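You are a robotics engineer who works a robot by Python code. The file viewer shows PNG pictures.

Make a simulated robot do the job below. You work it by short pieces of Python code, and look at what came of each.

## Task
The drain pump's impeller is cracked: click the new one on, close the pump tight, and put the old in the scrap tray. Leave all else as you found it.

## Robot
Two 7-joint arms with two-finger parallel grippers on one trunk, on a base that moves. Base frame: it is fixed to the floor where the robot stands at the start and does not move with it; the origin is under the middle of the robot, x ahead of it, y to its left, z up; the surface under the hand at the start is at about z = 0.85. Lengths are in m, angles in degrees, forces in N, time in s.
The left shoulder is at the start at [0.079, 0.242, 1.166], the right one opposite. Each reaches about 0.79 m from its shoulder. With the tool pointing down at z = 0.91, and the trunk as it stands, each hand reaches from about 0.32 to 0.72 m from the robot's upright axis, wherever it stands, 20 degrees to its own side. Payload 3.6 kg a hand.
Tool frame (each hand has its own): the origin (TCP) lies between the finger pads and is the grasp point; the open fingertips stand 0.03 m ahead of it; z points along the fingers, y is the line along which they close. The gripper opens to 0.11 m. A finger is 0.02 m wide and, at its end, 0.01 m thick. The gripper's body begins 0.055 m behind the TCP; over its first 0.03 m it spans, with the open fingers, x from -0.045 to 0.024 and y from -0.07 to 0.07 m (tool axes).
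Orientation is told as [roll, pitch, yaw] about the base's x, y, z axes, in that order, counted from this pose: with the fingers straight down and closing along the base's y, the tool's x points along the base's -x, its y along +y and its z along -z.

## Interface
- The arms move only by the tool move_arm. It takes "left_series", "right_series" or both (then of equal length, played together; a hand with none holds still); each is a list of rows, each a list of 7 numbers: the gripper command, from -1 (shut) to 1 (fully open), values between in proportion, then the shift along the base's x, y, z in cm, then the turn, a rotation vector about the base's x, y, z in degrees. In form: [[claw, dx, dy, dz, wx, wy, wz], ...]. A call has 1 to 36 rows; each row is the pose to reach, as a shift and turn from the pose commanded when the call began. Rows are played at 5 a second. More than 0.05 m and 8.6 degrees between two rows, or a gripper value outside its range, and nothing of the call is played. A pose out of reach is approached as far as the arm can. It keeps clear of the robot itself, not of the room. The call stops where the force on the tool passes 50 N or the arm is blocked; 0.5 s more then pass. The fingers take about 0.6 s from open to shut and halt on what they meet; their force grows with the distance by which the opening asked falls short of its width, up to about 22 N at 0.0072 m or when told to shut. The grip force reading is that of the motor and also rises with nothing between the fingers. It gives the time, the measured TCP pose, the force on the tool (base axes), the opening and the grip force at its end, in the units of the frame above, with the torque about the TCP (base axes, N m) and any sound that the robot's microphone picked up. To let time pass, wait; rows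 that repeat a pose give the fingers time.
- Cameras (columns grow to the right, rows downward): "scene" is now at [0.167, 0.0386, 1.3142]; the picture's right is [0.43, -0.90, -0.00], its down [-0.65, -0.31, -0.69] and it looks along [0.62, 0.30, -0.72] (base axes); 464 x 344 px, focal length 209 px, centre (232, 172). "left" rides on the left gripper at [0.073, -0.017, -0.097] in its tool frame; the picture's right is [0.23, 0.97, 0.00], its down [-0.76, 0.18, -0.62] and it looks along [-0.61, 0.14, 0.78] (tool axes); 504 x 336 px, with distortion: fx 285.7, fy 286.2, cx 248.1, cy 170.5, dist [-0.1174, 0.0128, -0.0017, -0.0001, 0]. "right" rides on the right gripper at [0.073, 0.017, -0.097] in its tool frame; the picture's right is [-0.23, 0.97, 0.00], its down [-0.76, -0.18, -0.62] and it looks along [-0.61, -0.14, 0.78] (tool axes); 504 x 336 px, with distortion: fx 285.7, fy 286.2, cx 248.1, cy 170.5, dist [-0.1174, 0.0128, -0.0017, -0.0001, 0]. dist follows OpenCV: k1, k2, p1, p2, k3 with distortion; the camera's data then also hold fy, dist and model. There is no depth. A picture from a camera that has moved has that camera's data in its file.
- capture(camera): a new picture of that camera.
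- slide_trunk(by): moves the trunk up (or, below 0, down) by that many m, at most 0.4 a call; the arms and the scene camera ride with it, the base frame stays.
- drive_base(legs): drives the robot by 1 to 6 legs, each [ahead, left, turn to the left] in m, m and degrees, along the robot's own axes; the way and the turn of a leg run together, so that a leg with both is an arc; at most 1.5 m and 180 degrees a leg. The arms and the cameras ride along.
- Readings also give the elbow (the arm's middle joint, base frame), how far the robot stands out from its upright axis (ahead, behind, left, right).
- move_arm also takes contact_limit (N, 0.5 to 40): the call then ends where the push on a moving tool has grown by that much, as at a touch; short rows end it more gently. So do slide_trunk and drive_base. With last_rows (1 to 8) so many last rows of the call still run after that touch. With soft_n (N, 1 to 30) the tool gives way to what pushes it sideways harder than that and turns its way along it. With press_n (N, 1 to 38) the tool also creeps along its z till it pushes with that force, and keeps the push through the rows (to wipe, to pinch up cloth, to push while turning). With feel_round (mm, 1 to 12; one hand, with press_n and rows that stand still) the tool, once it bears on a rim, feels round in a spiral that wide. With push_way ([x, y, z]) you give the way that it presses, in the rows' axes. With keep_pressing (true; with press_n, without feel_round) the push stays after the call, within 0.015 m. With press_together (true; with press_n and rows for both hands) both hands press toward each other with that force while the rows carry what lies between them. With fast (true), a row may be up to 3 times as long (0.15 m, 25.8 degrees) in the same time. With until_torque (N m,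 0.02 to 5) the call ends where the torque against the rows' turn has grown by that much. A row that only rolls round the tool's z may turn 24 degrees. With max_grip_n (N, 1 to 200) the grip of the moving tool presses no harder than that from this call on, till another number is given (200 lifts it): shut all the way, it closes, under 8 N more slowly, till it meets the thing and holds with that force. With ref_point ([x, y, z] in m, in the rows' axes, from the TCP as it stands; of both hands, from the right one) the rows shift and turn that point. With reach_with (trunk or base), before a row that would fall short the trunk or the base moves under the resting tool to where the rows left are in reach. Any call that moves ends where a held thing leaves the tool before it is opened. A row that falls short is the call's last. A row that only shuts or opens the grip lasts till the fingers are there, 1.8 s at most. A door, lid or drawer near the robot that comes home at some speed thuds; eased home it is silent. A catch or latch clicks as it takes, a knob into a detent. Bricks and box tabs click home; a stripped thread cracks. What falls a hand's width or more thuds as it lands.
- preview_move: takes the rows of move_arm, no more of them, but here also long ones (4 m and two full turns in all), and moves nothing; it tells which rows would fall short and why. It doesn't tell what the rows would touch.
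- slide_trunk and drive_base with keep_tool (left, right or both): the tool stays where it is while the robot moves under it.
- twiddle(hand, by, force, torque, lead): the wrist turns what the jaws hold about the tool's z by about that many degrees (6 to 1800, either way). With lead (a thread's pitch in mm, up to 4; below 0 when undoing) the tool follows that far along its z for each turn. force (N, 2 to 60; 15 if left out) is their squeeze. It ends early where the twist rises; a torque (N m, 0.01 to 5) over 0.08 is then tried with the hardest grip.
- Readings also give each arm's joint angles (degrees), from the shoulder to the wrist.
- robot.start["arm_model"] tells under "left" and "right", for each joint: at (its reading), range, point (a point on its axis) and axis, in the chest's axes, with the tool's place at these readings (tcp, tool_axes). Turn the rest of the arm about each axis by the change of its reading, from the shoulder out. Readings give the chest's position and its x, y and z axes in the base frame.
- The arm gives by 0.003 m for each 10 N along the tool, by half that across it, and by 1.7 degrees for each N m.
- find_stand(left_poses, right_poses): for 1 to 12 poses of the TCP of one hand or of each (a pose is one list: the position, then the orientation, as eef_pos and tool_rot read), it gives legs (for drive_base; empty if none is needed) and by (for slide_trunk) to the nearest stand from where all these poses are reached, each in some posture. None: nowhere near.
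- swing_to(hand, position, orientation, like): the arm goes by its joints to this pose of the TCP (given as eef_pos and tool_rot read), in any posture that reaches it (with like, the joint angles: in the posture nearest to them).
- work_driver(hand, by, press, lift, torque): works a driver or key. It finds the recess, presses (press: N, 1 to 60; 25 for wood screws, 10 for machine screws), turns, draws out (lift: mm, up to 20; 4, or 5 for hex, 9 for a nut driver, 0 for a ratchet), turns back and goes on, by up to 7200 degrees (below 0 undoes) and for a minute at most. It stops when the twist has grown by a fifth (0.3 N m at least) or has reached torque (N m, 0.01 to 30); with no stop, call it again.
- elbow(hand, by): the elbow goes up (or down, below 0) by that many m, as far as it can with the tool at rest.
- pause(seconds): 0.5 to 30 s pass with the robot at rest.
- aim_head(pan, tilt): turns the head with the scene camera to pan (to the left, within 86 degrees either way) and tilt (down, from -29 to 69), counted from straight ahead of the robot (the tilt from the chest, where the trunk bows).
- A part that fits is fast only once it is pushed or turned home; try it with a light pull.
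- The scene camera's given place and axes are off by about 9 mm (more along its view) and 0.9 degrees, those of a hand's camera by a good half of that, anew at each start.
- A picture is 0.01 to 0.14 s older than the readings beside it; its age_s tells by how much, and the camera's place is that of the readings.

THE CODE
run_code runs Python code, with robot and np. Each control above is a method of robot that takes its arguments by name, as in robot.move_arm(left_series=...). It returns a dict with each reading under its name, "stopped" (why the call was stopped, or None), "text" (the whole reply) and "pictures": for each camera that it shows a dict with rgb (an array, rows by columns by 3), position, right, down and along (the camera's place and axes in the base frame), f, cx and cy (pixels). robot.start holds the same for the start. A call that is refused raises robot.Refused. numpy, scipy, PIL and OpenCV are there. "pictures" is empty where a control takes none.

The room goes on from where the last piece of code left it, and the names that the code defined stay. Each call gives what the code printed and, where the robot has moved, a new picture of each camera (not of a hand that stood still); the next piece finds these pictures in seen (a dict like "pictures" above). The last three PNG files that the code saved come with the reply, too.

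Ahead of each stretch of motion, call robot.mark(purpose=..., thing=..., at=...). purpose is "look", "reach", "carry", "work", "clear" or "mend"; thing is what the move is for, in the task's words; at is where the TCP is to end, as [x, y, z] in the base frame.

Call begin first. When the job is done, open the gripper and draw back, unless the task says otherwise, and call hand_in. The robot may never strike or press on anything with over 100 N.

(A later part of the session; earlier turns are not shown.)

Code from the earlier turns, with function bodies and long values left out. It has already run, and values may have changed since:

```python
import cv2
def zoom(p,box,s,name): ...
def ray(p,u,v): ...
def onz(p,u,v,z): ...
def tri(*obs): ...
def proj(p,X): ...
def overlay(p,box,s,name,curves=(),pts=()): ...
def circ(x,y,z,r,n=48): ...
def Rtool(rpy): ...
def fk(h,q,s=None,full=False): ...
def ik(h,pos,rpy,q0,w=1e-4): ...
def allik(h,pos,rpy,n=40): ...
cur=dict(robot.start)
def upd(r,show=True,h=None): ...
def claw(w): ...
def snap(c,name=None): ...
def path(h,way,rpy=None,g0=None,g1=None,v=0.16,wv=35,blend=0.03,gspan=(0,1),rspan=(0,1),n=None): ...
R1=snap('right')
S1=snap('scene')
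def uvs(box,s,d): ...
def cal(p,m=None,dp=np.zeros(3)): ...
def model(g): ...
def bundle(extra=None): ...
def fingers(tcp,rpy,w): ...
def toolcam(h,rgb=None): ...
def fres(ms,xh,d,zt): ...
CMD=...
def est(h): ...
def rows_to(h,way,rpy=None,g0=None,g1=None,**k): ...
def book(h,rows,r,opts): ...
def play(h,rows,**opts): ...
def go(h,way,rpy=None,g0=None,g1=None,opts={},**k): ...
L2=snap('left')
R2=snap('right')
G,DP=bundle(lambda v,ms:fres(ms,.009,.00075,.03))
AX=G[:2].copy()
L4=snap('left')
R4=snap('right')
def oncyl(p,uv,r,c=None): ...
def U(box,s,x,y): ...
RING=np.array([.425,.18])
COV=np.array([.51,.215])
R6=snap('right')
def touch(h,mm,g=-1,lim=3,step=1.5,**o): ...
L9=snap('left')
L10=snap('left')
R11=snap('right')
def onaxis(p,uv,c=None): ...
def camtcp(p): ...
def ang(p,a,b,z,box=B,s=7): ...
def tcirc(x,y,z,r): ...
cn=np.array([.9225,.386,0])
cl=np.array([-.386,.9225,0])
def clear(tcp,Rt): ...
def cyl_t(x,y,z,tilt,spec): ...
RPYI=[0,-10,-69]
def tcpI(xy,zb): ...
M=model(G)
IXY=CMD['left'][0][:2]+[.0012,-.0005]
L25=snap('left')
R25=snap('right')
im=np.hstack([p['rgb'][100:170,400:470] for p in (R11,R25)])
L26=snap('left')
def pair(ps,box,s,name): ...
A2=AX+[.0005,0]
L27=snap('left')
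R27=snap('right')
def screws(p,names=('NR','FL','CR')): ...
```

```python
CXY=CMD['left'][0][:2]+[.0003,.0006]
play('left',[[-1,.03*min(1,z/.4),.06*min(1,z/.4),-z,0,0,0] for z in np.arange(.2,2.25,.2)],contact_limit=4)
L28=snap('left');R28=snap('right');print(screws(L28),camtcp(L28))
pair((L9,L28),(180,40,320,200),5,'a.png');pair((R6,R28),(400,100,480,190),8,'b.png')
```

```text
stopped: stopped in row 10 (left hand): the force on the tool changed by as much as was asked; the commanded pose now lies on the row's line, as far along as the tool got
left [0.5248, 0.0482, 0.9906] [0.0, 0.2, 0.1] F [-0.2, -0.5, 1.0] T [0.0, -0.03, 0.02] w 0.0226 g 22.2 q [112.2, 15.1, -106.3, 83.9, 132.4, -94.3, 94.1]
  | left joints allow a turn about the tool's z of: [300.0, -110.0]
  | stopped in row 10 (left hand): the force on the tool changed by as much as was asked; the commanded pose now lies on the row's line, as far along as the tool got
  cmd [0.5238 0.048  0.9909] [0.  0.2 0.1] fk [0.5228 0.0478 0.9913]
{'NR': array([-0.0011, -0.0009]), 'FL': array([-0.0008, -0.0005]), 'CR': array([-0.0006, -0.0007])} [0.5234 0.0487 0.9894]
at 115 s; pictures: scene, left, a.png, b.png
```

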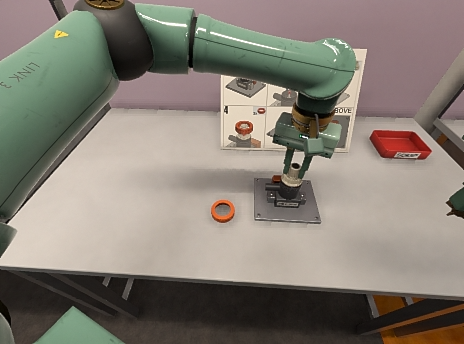

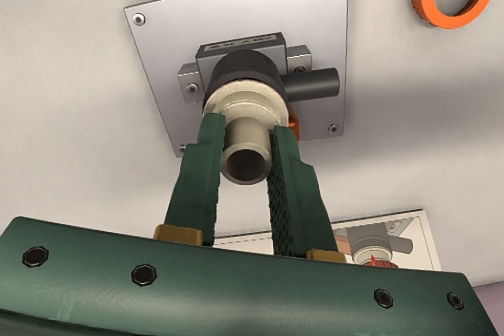

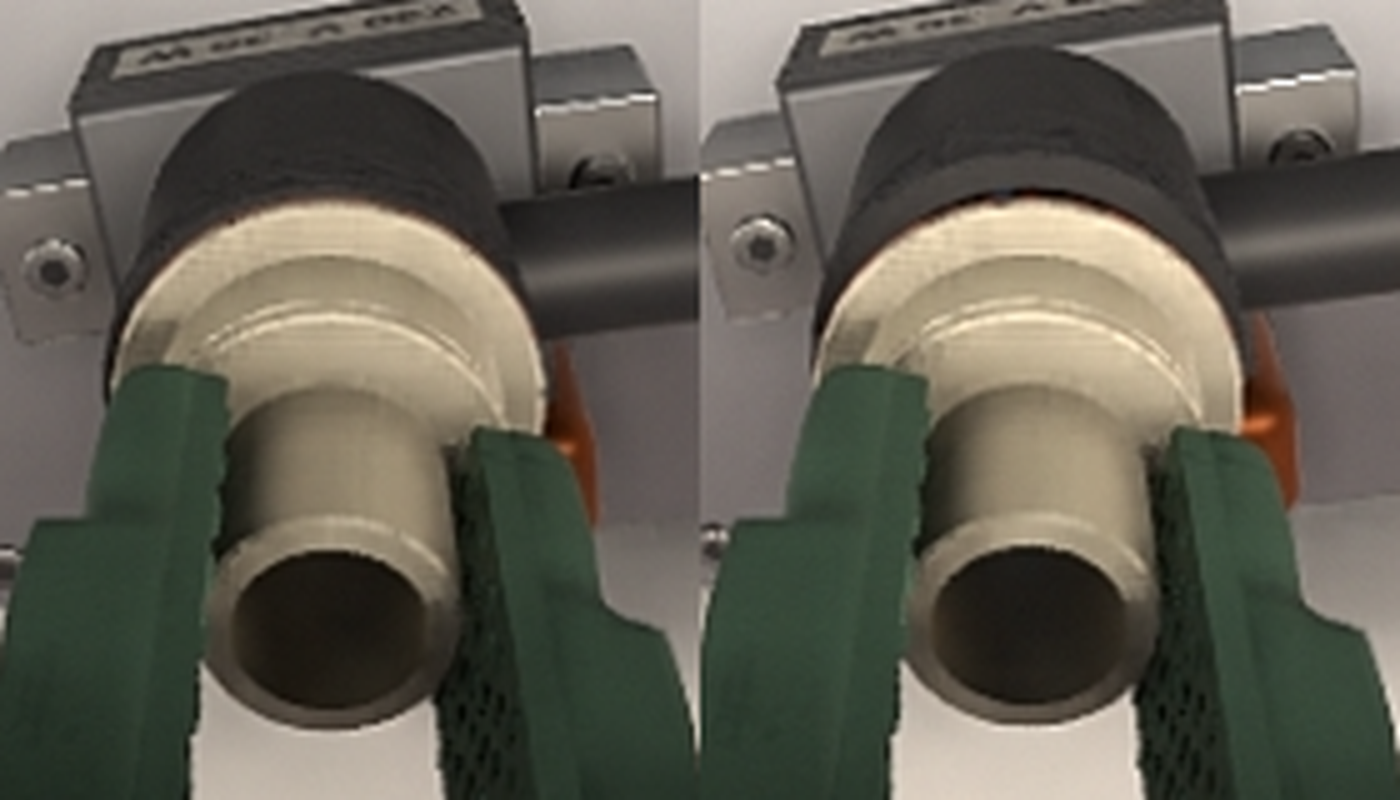

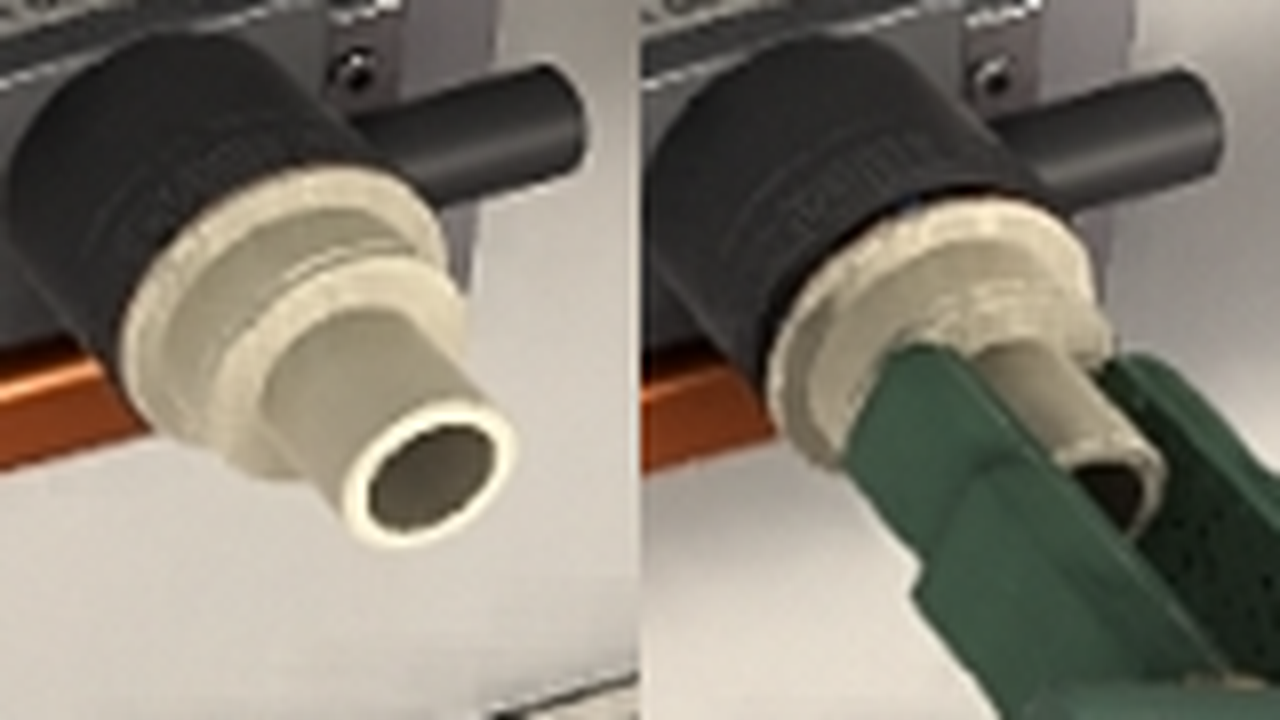

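```python
play('left',[[-1,-.1,-.01,.02,0,0,0],[-1,-.16,-.02,0,0,0,0]]+[[-1,-.17,-.02,-z,0,0,0] for z in (.1,.2,.35,.5,.65,.8)],contact_limit=5)
L29=snap('left');R29=snap('right');print(screws(L29),camtcp(L29))
pair((L9,L29),(180,40,320,200),5,'a.png');pair((R6,R29),(400,100,480,190),8,'b.png')
```

```text
stopped: stopped in row 8 (left hand): the force on the tool changed by as much as was asked; the commanded pose now lies on the row's line, as far along as the tool got
left [0.5214, 0.0491, 0.9853] [0.0, 0.2, 0.1] F [0.1, 0.1, 1.4] T [-0.01, 0.04, 0.01] w 0.0226 g 21.9 q [111.9, 15.1, -106.5, 84.3, 131.8, -93.9, 94.3]
  | left joints allow a turn about the tool's z of: [300.0, -110.0]
  | stopped in row 8 (left hand): the force on the tool changed by as much as was asked; the commanded pose now lies on the row's line, as far along as the tool got
  cmd [0.5214 0.0484 0.9863] [0.  0.2 0.1] fk [0.5214 0.0476 0.9874]
{'NR': array([ 0.0009, -0.001 ]), 'FL': array([ 0.001 , -0.0003]), 'CR': array([ 0.0012, -0.0007])} [0.522  0.0486 0.9854]
at 117 s; pictures: scene, left, a.png, b.png
```

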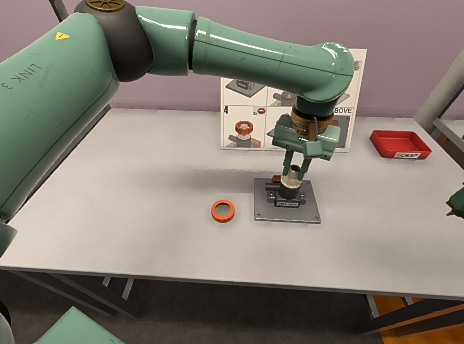

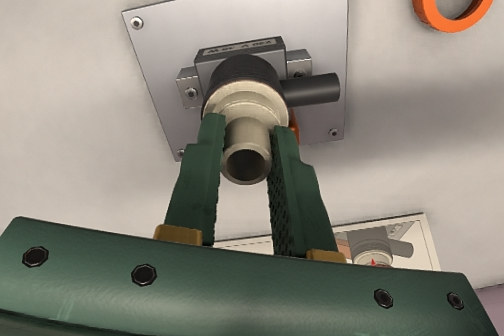

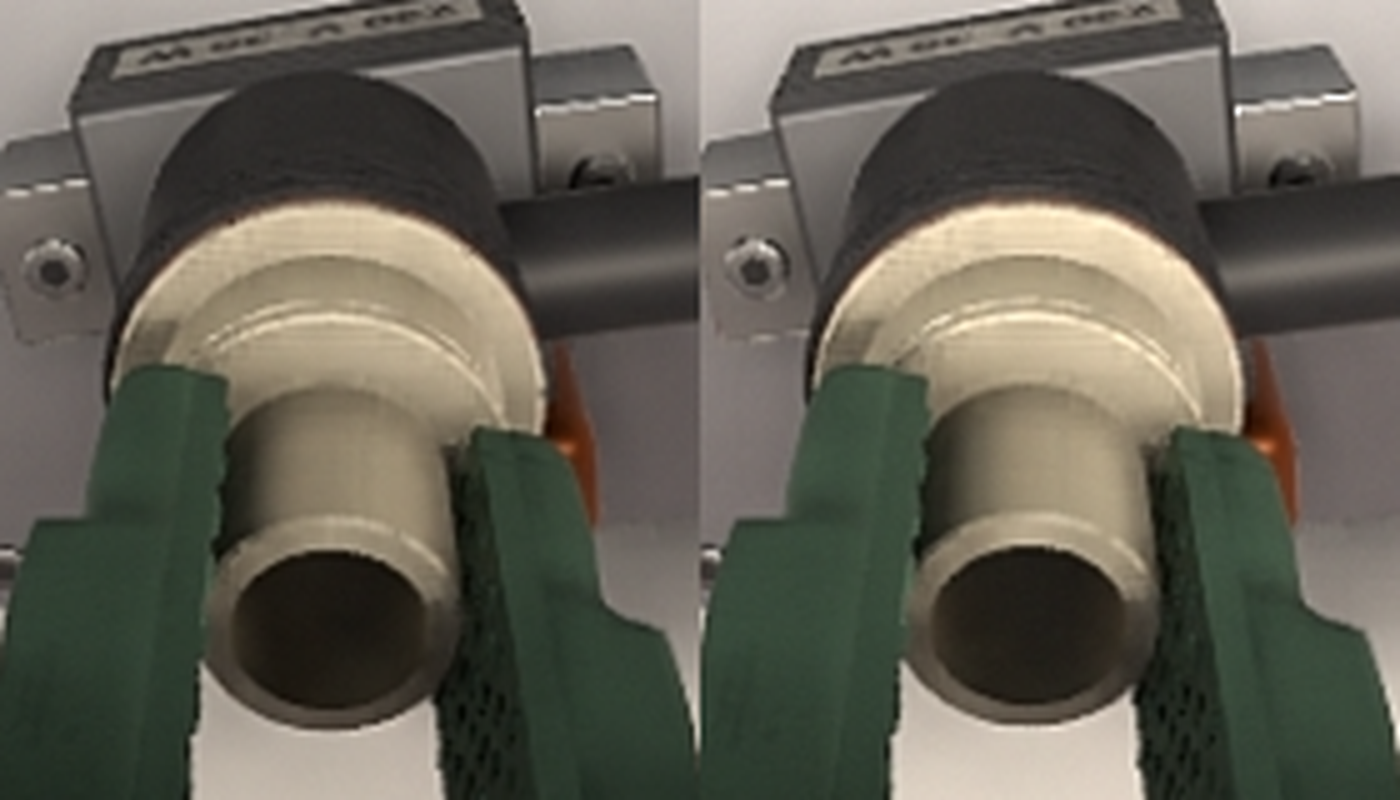

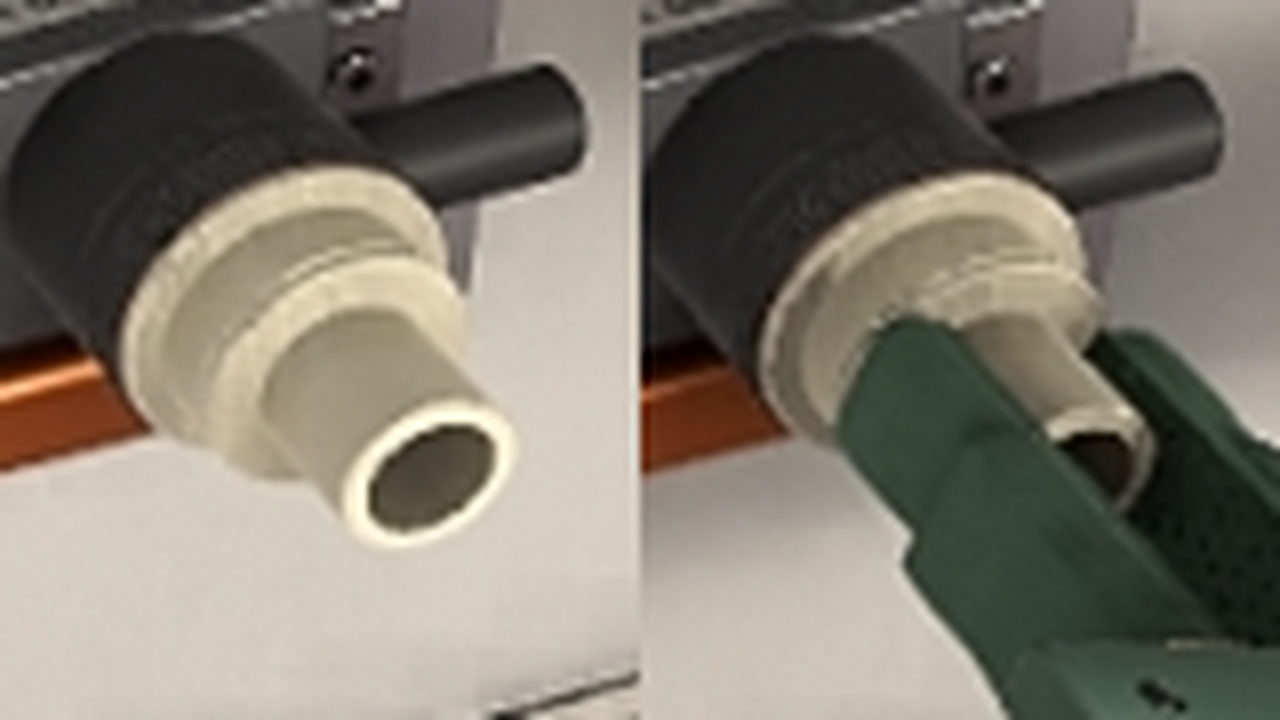

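```python
CMD['left']=(np.array([*(CXY+[-.0017,-.0002]),.9848]),np.zeros(3))
robot.mark(purpose='clear',thing="pump's cover",at=[*map(float,AX),.985])
play('left',[[claw(.038),0,0,0,0,0,0]])
robot.mark(purpose='reach',thing="pump's ring nut",at=[.425,.18,.883])
go('left',[[*AX,1.035],[*(AX*.5+RING*.5),1.03],[*RING,.97],[*RING,.91]],None,claw(.038),claw(.075),gspan=(.1,.7),blend=.022,v=.13)
L30=snap('left')
overlay(cal(L30),(150,30,350,190),5,'a.png',[circ(*RING,.865,.0285),circ(*RING,.865,.019)])
```

```text
stopped: None
left [0.5229, 0.0486, 0.9856] [0.0, 0.2, 0.1] F [-0.3, -0.6, -0.2] T [-0.03, 0.0, 0.0] w 0.0376 g 0.1 q [111.8, 15.1, -106.5, 84.4, 131.8, -93.8, 94.3]
  | left_mean force: [0.32, -0.18, 0.33]
  | right_mean force: [-0.17, -0.46, -0.41]
  | left joints allow a turn about the tool's z of: [300.0, -110.0]
  cmd [0.5216 0.0489 0.9848] [0. 0. 0.] fk [0.5208 0.0472 0.9864]
stopped: None
left [0.4256, 0.1809, 0.9108] [-0.1, 0.3, 0.1] F [0.4, 0.8, -0.5] T [0.03, -0.03, 0.02] w 0.0735 g 0.1 q [107.3, 43.2, -112.6, 118.1, 112.1, -85.7, 99.1]
  | left joints allow a turn about the tool's z of: [280.0, -80.0]
  cmd [0.425 0.18  0.91 ] [0. 0. 0.] fk [0.4248 0.179  0.9128]
at 121 s; pictures: scene, left, a.png
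```

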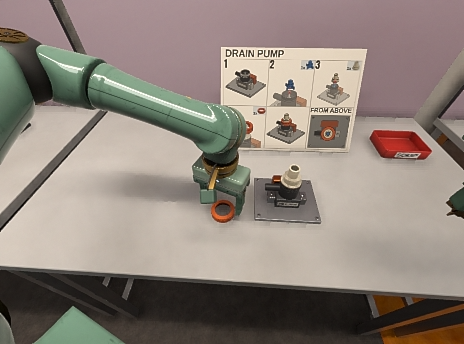

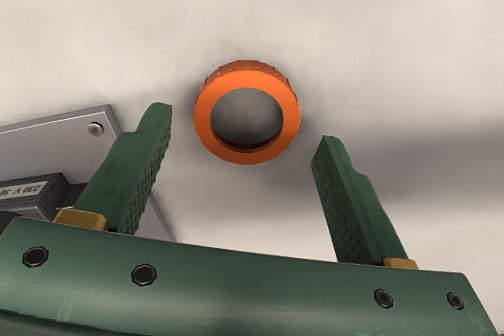

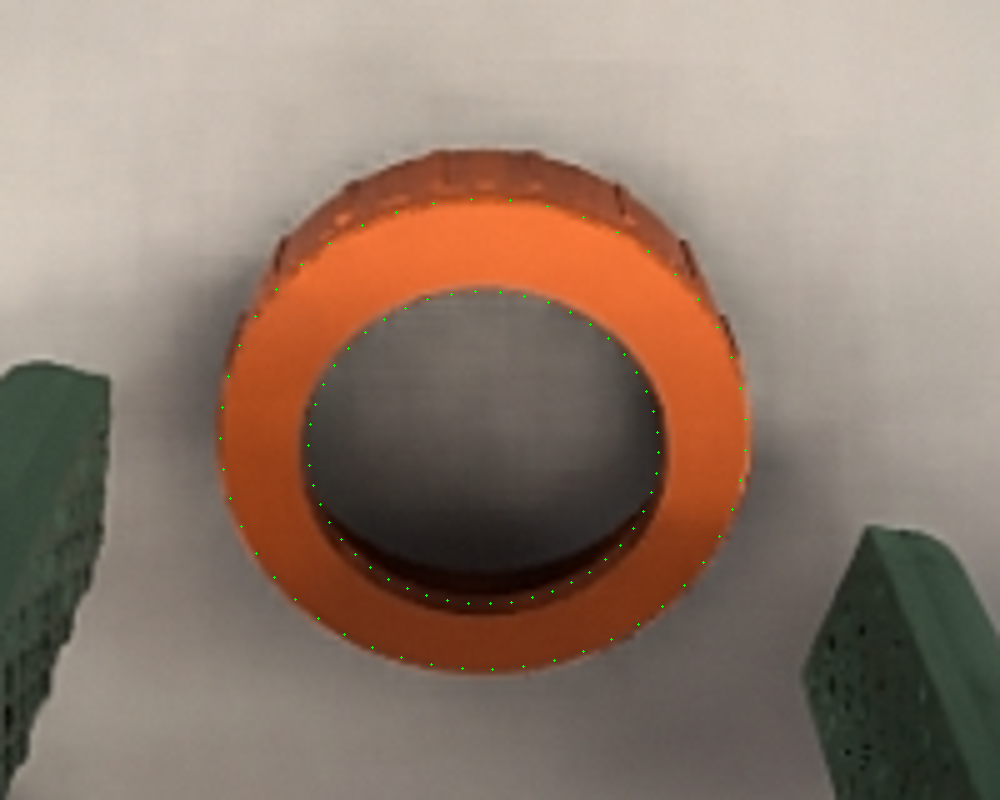

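```python
go('left',[[*RING,.883]],None,None,claw(.0735),v=.06)
robot.mark(purpose='carry',thing="pump's ring nut",at=[*map(float,AX),.967])
play('left',[[claw(.062),0,0,0,0,0,0],[-1,0,0,0,0,0,0]])
assert .054<cur['left_gripper_width']<.06
A3=np.array([.5219,.0487])
go('left',[[*RING,1.0],[*(AX*.5+RING*.5),1.04],[*A3,1.042],[*A3,.993]],None,None,-1,blend=.02,v=.12)
L31=snap('left');R31=snap('right');print(screws(L31),camtcp(L31))
ct=camtcp(L31)
overlay(cal(L31),(160,50,340,220),6,'a.png',[circ(*ct[:2],ct[2]-.018,.0285),circ(*ct[:2],ct[2]-.018,.0195),circ(*ct[:2],G[5],.0115)])
zoom(R31,(390,90,504,200),8,'b.png')
```

```text
stopped: None
left [0.4261, 0.1802, 0.8838] [-0.1, 0.3, 0.0] F [0.5, 0.0, 0.4] T [0.02, 0.03, 0.06] w 0.0735 g 0.0 q [103.5, 42.6, -113.3, 116.7, 107.6, -83.4, 98.6]
  | left joints allow a turn about the tool's z of: [280.0, -80.0]
  cmd [0.425 0.18  0.883] [0. 0. 0.] fk [0.4247 0.1792 0.8859]
stopped: None
left [0.4247, 0.1791, 0.885] [0.1, 0.1, 0.1] F [0.2, 0.0, 0.5] T [-0.02, -0.06, 0.01] w 0.0567 g 22.0 q [103.6, 42.4, -113.4, 116.9, 107.3, -83.5, 99.1]
  | left_mean force: [-0.31, 0.14, 0.09]
  | right_mean force: [-0.11, 0.27, 0.05]
  | left joints allow a turn about the tool's z of: [280.0, -80.0]
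  cmd [0.425 0.18  0.883] [0. 0. 0.] fk [0.4244 0.1785 0.8861]
stopped: None
left [0.5222, 0.0479, 0.9943] [0.1, 0.1, 0.0] F [-0.1, 0.2, -0.6] T [-0.01, -0.03, -0.03] w 0.0567 g 21.9 q [113.1, 15.0, -106.7, 84.3, 133.1, -94.3, 94.3]
  | left joints allow a turn about the tool's z of: [300.0, -110.0]
  cmd [0.5219 0.0487 0.993 ] [0. 0. 0.] fk [0.5213 0.0473 0.9955]
{'NR': array([ 0.001 , -0.0009]), 'FL': array([ 0.0018, -0.0004]), 'CR': array([ 0.0016, -0.0007])} [0.5226 0.0482 0.9936]
at 126 s; pictures: scene, left, a.png, b.png
```

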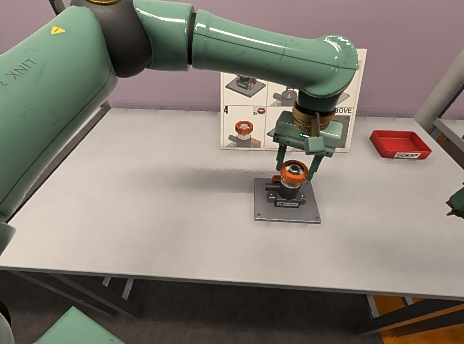

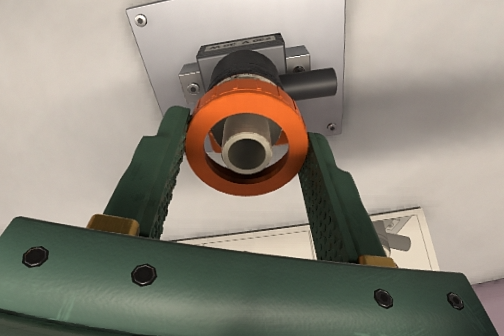

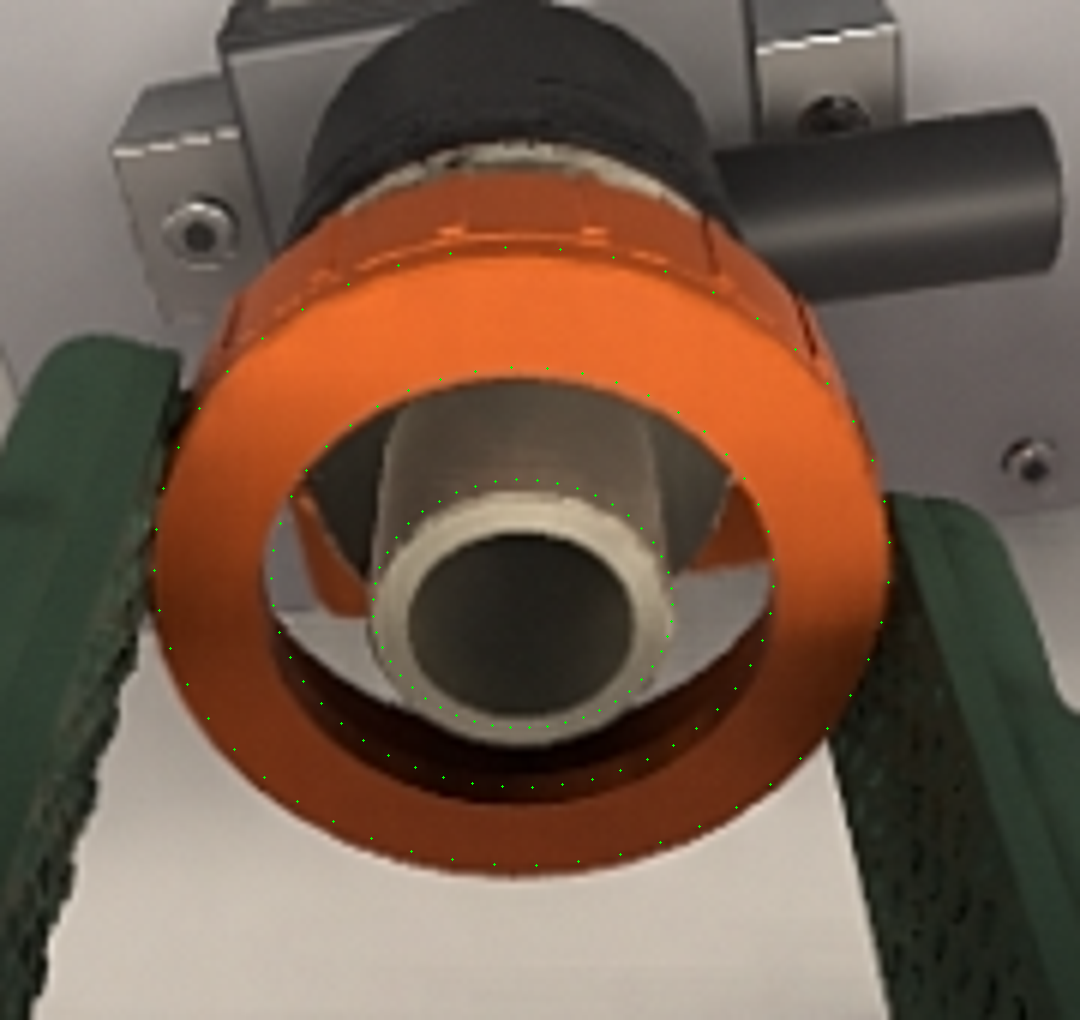

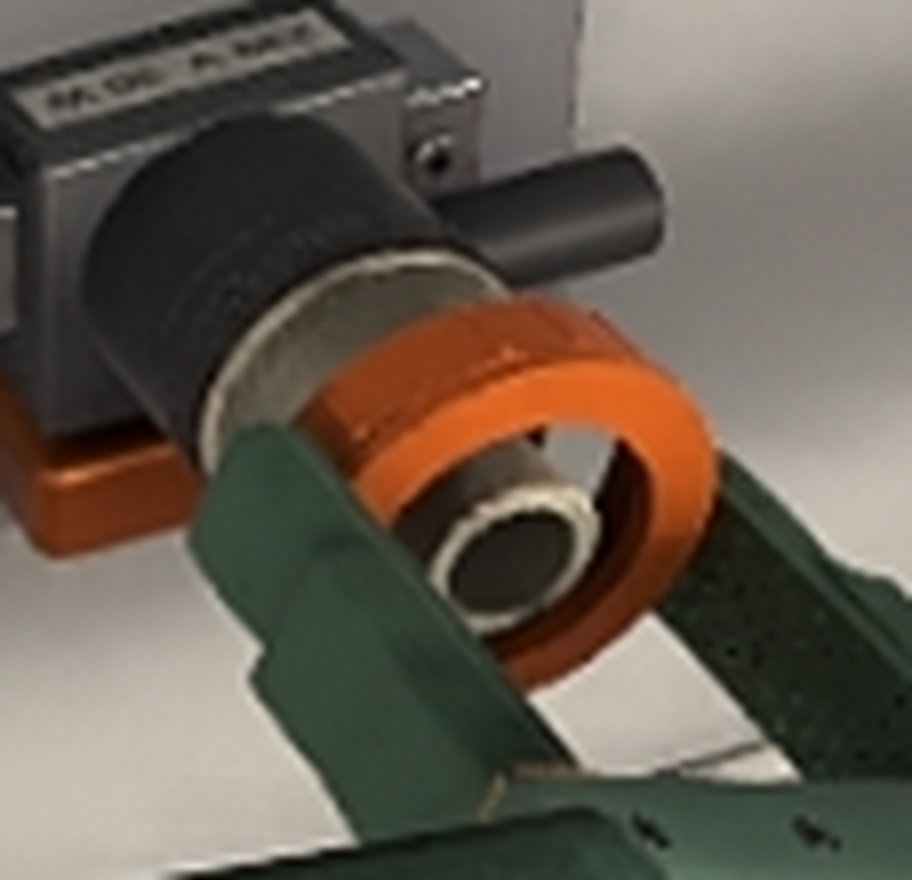

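```python
touch('left',32,lim=4,step=2.2)
L32=snap('left');R32=snap('right');print(screws(L32),camtcp(L32))
pair((L4,L32),(170,50,330,230),4,'a.png');pair((R4,R32),(400,100,480,190),8,'b.png')
```

```text
stopped: stopped in row 15 (left hand): the force on the tool changed by as much as was asked; the commanded pose now lies on the row's line, as far along as the tool got
left [0.5221, 0.0484, 0.9656] [0.0, 0.1, 0.0] F [-2.2, -0.4, 2.4] T [-0.02, 0.05, 0.02] w 0.0561 g 20.6 q [110.0, 14.9, -107.4, 84.4, 129.3, -91.6, 93.8]
  | left joints allow a turn about the tool's z of: [300.0, -110.0]
  | stopped in row 15 (left hand): the force on the tool changed by as much as was asked; the commanded pose now lies on the row's line, as far along as the tool got
  cmd [0.5213 0.0478 0.9667] [0.  0.1 0. ] fk [0.5205 0.0471 0.9678]
{'NR': array([ 0.0017, -0.0006]), 'FL': array([0.0021, 0.    ]), 'CR': array([ 0.002, -0.   ])} [0.5216 0.0478 0.9662]
at 130 s; pictures: scene, left, a.png, b.png
```

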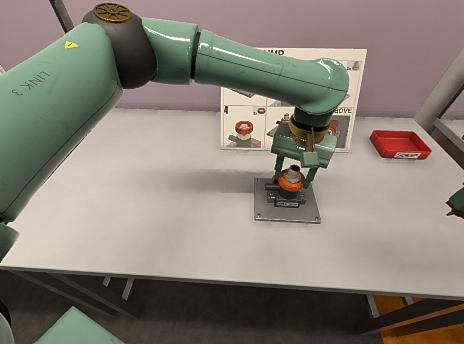

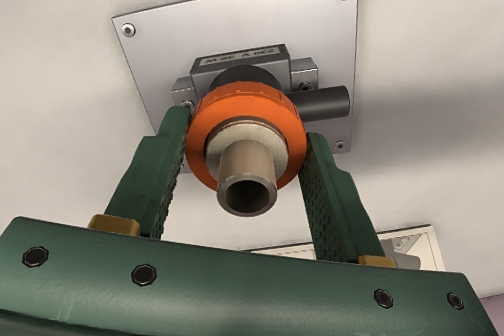

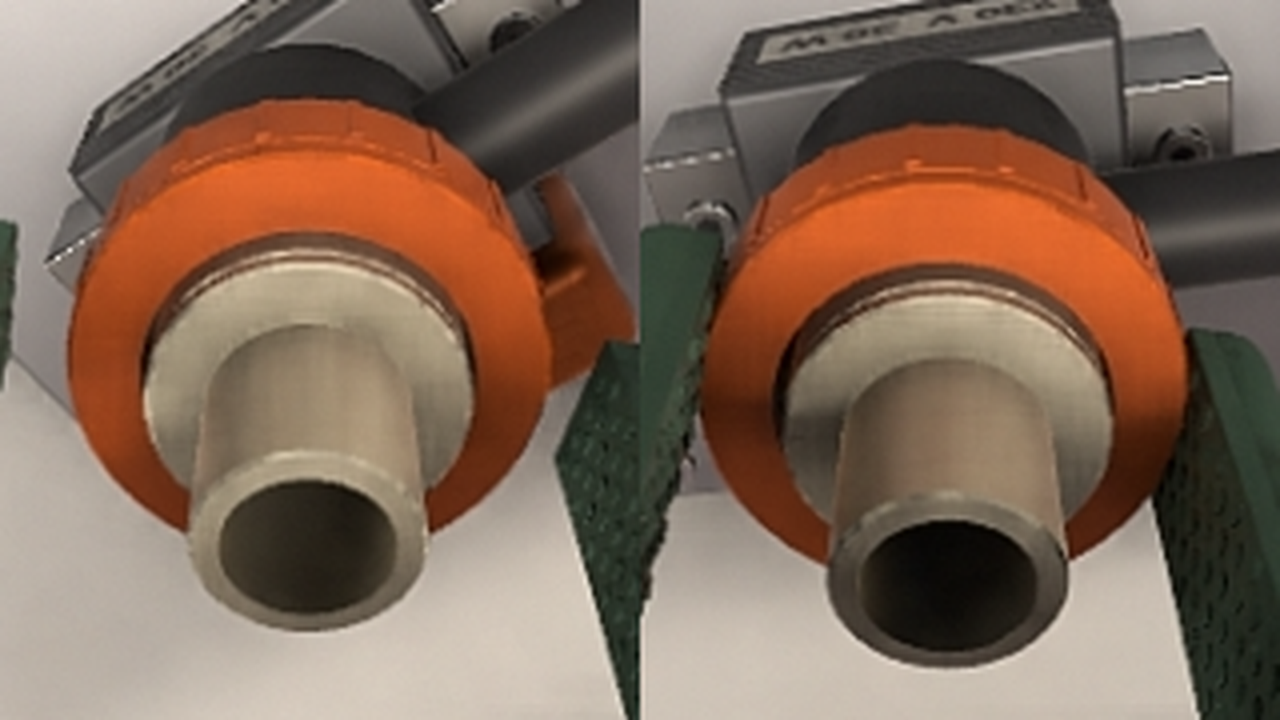

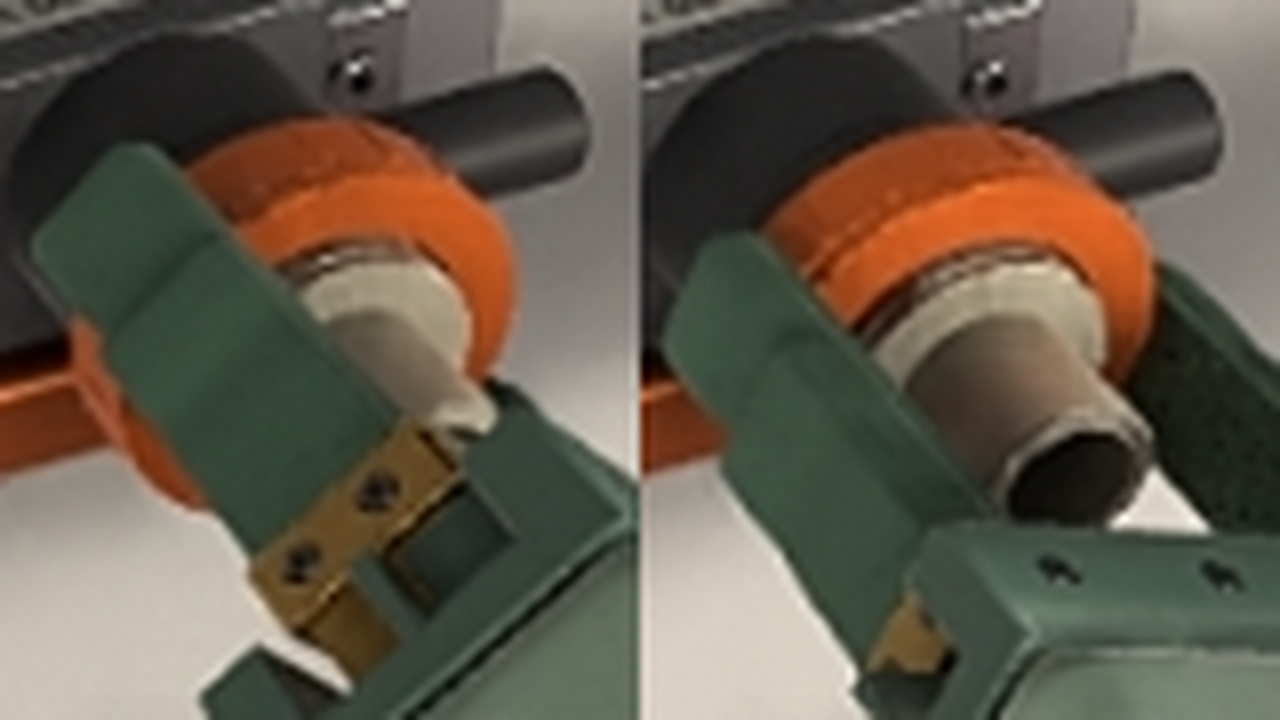

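```python
robot.mark(purpose='work',thing="pump's ring nut",at=[*map(float,AX),.96])
r=upd(robot.twiddle(hand='left',by=1400,force=22,torque=0.6,lead=2),h='left');CMD['left']=est('left');print(CMD['left'])
L33=snap('left');R33=snap('right')
pair((L2,L33),(170,50,330,230),4,'a.png');pair((R2,R33),(400,100,480,190),8,'b.png')
```

```text
stopped: the twist at the wrist rose to the torque asked for
left [0.5239, 0.0476, 0.9608] [0.0, -0.6, -172.9] F [0.6, 0.3, -0.4] T [0.0, 0.01, 0.0] w 0.0717 g 0.0 q [94.6, 16.3, -86.2, 83.3, 122.4, -112.4, -69.3]
  | left_mean force: [1.07, 0.88, -0.39]
  | right_mean force: [0.26, 0.0, -0.17]
  | fingers rolled: 1130.0
  | strokes: 8
(array([0.5236, 0.0472, 0.962 ]), array([   0. ,   -0.6, -172.9]))
at 171 s; pictures: scene, left, a.png, b.png
```

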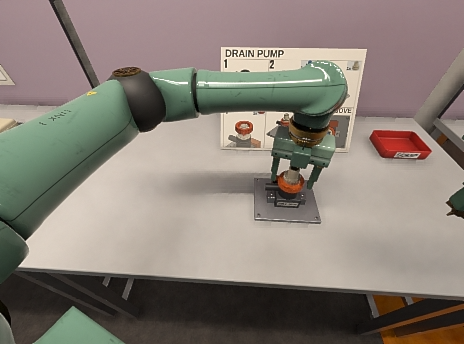

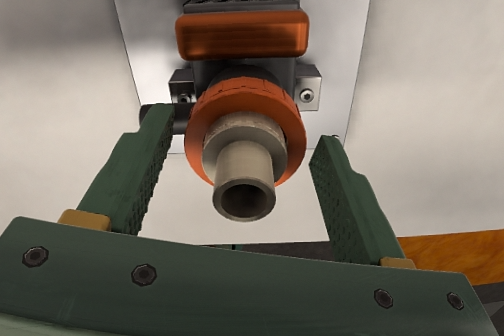

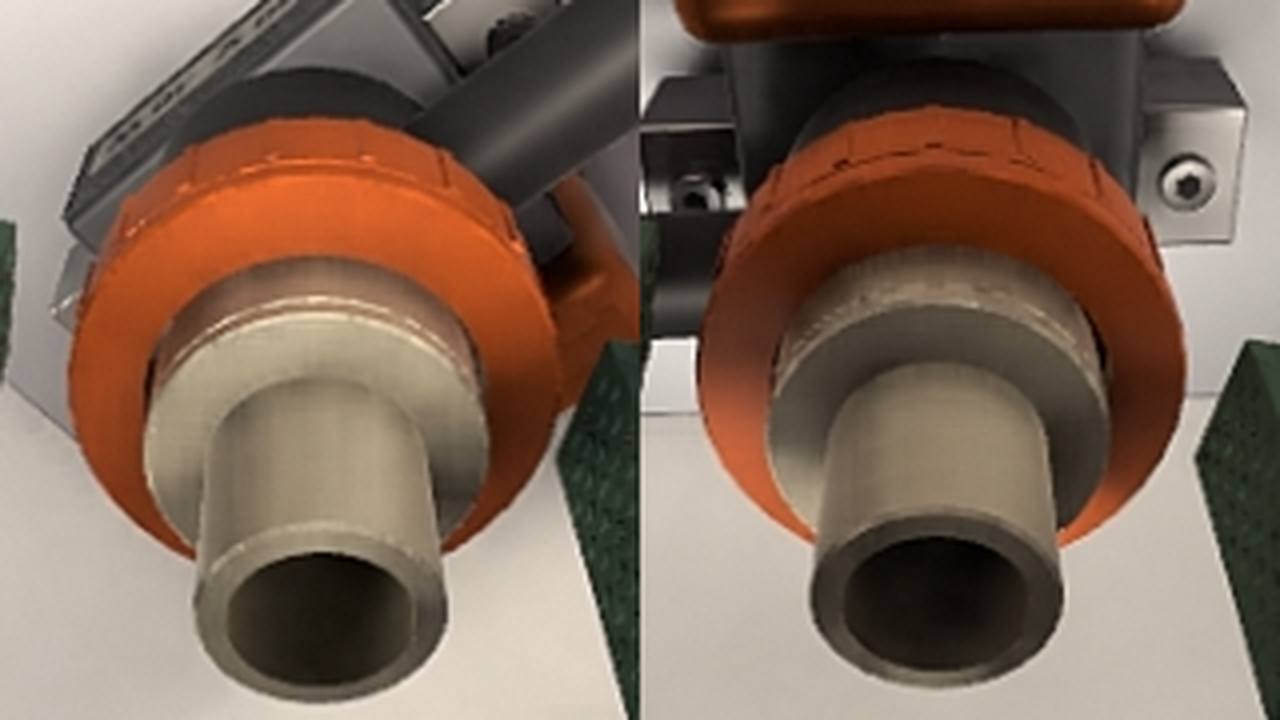

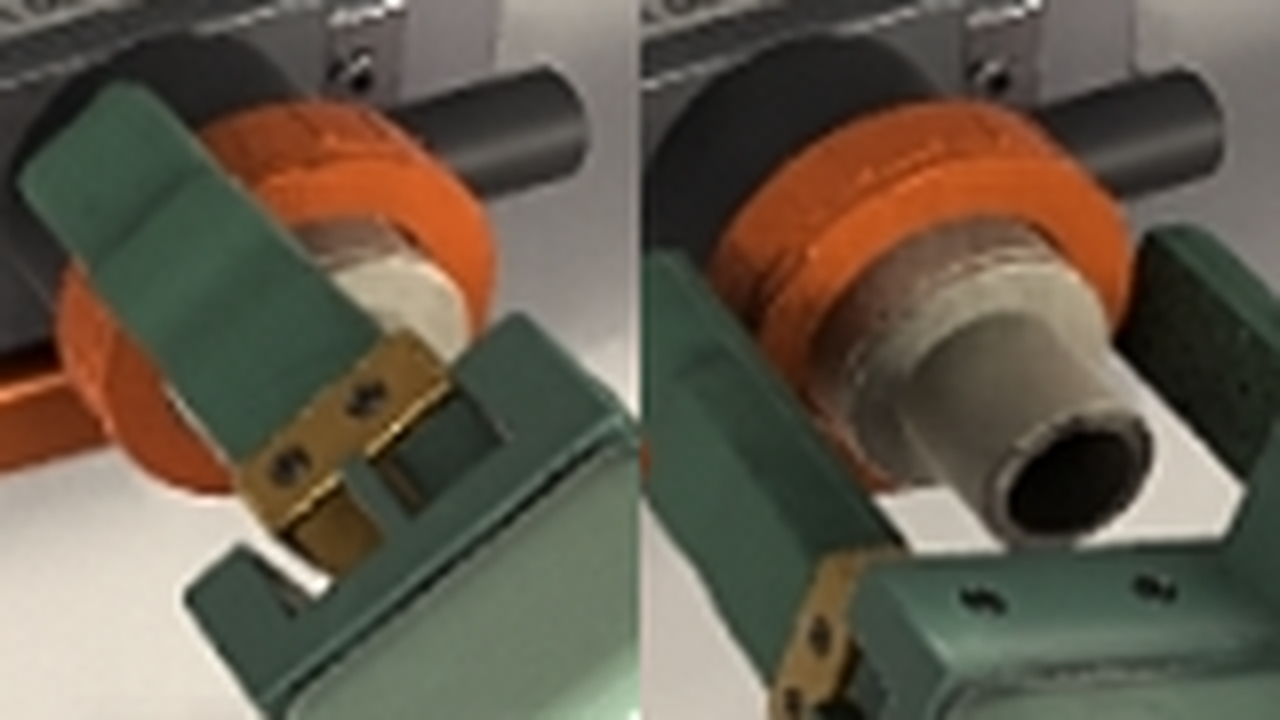

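```python
robot.mark(purpose='clear',thing="pump's ring nut",at=[.40,.26,1.10])
p=CMD['left'][0]
rows=rows_to('left',[[p[0],p[1],1.06],[.40,.26,1.10]],[0,0,-70],claw(.072),1,gspan=(.1,.6),rspan=(.15,1),blend=.03,v=.14)
print(robot.preview_move(left_series=rows)['text'])
play('left',rows)
R34=snap('right')
robot.mark(purpose='look',thing='scrap tray',at=[.44,-.17,1.108])
upd(robot.aim_head(pan=-35,tilt=52),show=False)
S34=snap('scene')
zoom(S34,(0,0,464,344),3,'a.png');pair((R1,R34),(400,100,480,190),8,'b.png')
```

```text
every row is in reach
stopped: None
left [0.3986, 0.2604, 1.0991] [-0.1, -0.1, -69.9] F [0.1, -0.5, 1.3] T [0.02, -0.01, -0.01] w 0.1078 g 0.1 q [137.5, 58.9, -110.8, 121.9, 148.4, -110.5, 25.6]
  | left joints allow a turn about the tool's z of: [230.0, -170.0]
  cmd [0.4  0.26 1.1 ] [  0.   0. -70.] fk [0.3984 0.259  1.1006]
at 177 s; pictures: scene, left, a.png, b.png
```

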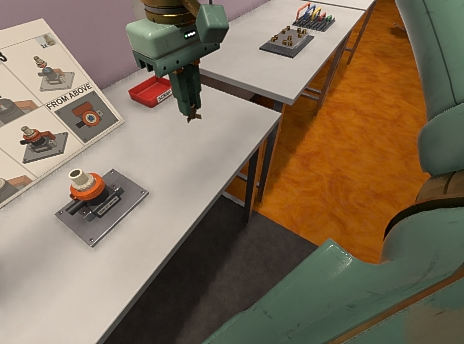

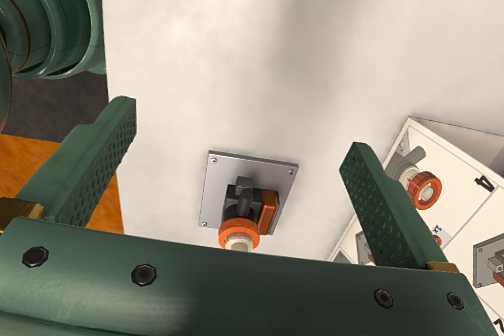

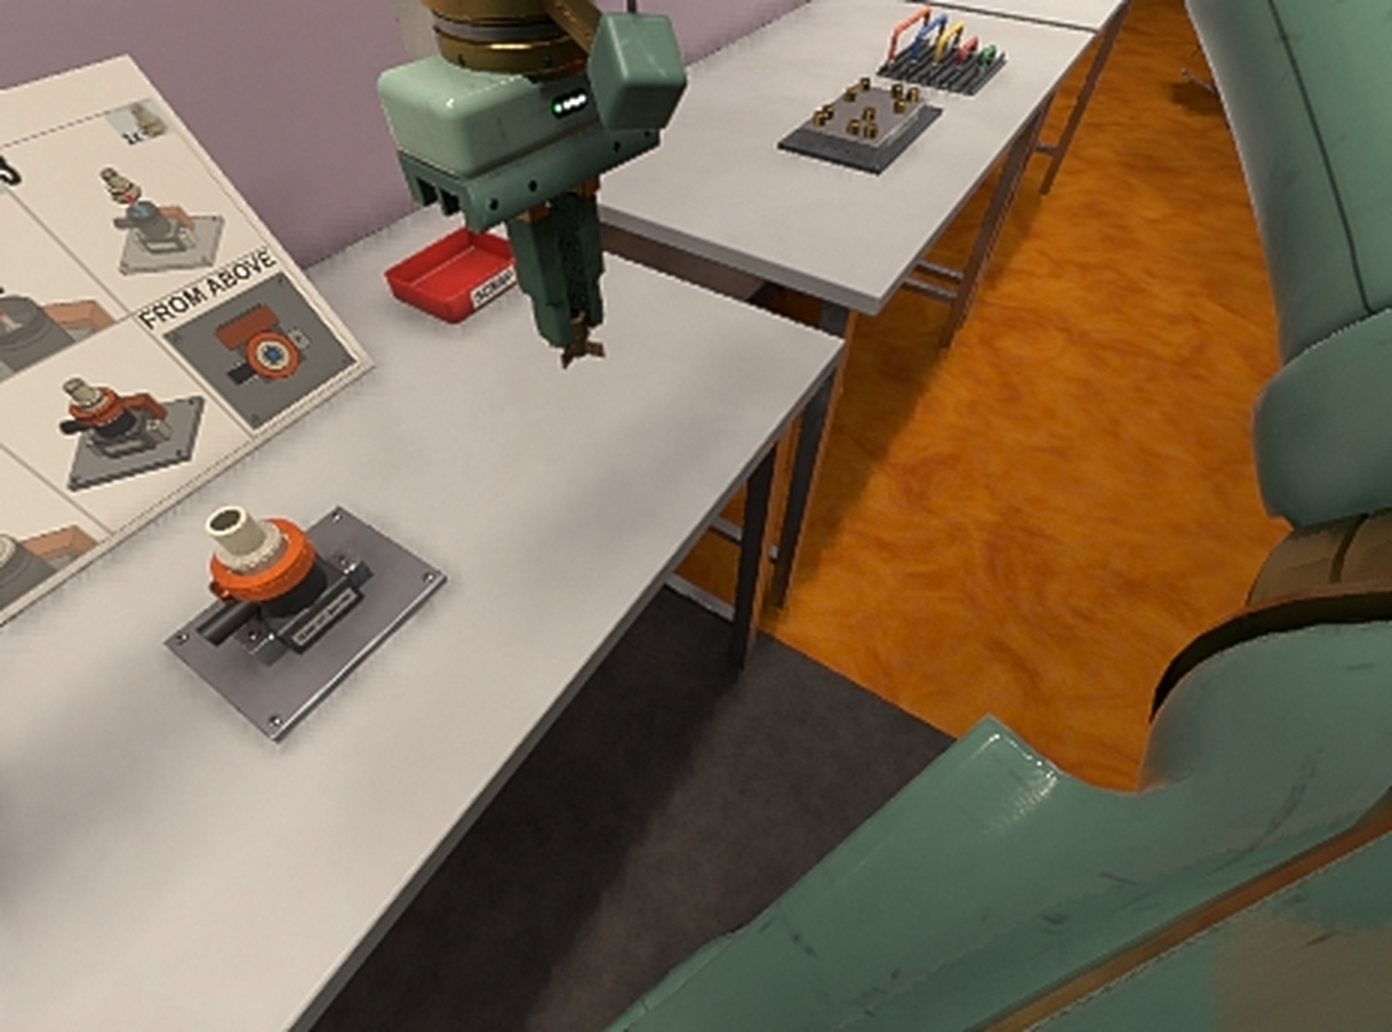

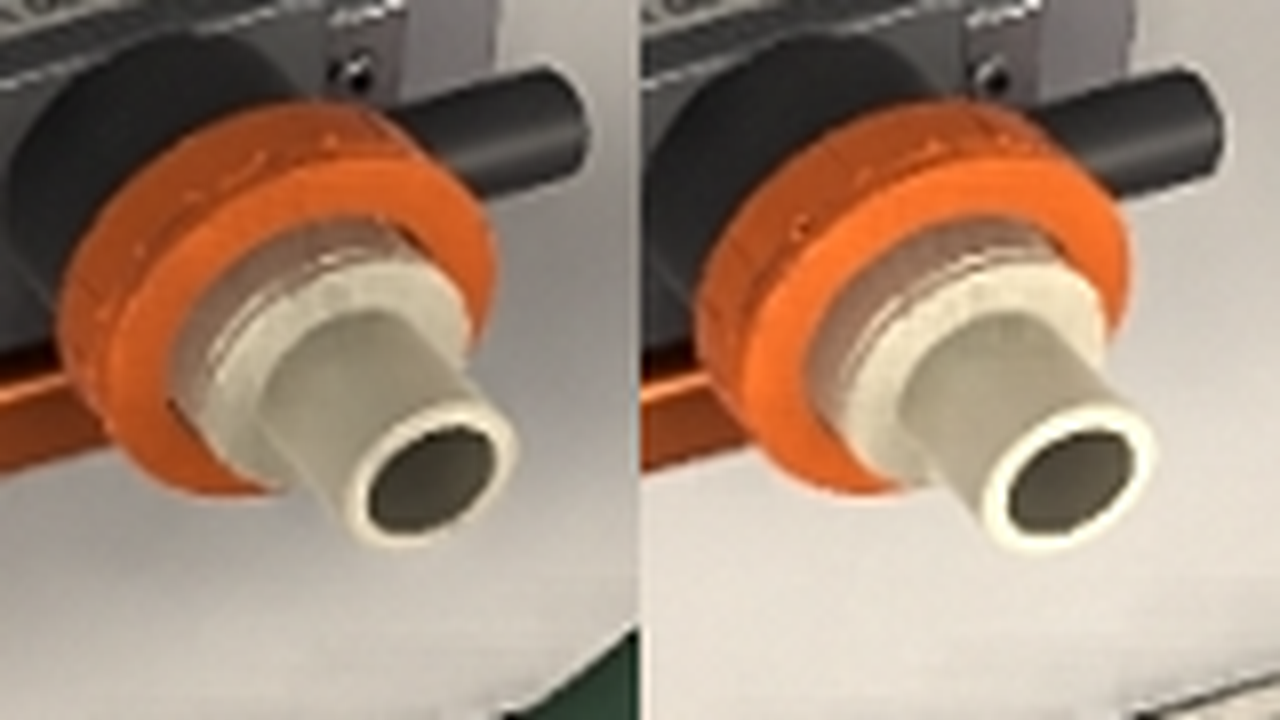

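```python
def nl(X): return np.array([X@cn,X@cl,X[2]]).round(3)
s=cal(S34);print('leg foot',nl(onz(s,245.5,222,0)),'table corner',nl(onz(s,281,113,.85)),'edge',nl(onz(s,96,342,.85)))
tr=[onz(cal(S1),*uv,.88) for uv in ((372.5,130),(415,131),(432,151),(381,150))];print([nl(t) for t in tr],np.mean(tr,0))
print([nl(onz(s,*uv,.88)) for uv in ((128,90),(155,75.5),(148,99))],'foot',nl(onz(s,151,107,.85)))
Lk=cal(seen['left']|{'cam':'left'})
for uv in ((100,70),(60,75),(30,78),(8,40),(10,110),(100,10),(108,100),(125,230)):
    o,d=ray(Lk,*uv);print(uv,[(o+d*(y-o[1])/d[1]).round(2) for y in (.1,0)],nl(onz(Lk,*uv,.85)))
print(cur['stands out'],cur['robot x, y, heading'])
zoom(Lk,(0,0,200,160),5,'a.png')
```

```text
leg foot [ 0.349 -0.654  0.   ] table corner [ 0.294 -0.709  0.85 ] edge [0.305 0.019 0.85 ]
[array([ 0.798, -0.494,  0.88 ]), array([ 0.799, -0.639,  0.88 ]), array([ 0.693, -0.632,  0.88 ]), array([ 0.691, -0.476,  0.88 ])] [ 0.9037 -0.2293  0.88  ]
[array([ 0.802, -0.5  ,  0.88 ]), array([ 0.794, -0.626,  0.88 ]), array([ 0.701, -0.497,  0.88 ])] foot [ 0.698 -0.496  0.85 ]
(100, 70) [array([0.25, 0.1 , 0.79]), array([0.21, 0.  , 0.61])] [0.3  0.02 0.85]
(60, 75) [array([0.22, 0.1 , 0.85]), array([0.16, 0.  , 0.7 ])] [0.246 0.007 0.85 ]
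(30, 78) [array([0.2 , 0.1 , 0.88]), array([0.14, 0.  , 0.75])] [ 0.203 -0.002  0.85 ]
(8, 40) [array([0.14, 0.1 , 0.83]), array([0.04, 0.  , 0.67])] [0.184 0.045 0.85 ]
(10, 110) [array([0.22, 0.1 , 0.95]), array([0.16, 0.  , 0.84])] [ 0.158 -0.054  0.85 ]
(100, 10) [array([0.16, 0.1 , 0.57]), array([0.07, 0.  , 0.29])] [0.306 0.09  0.85 ]
(108, 100) [array([0.29, 0.1 , 0.85]), array([0.26, 0.  , 0.7 ])] [ 0.306 -0.019  0.85 ]
(125, 230) [array([0.37, 0.1 , 1.03]), array([0.38, 0.  , 0.95])] [ 0.305 -0.282  0.85 ]
[0.496, 0.27, 0.565, 0.492] [0.0013, -0.0031, -0.0]
at 177 s; pictures: a.png
```

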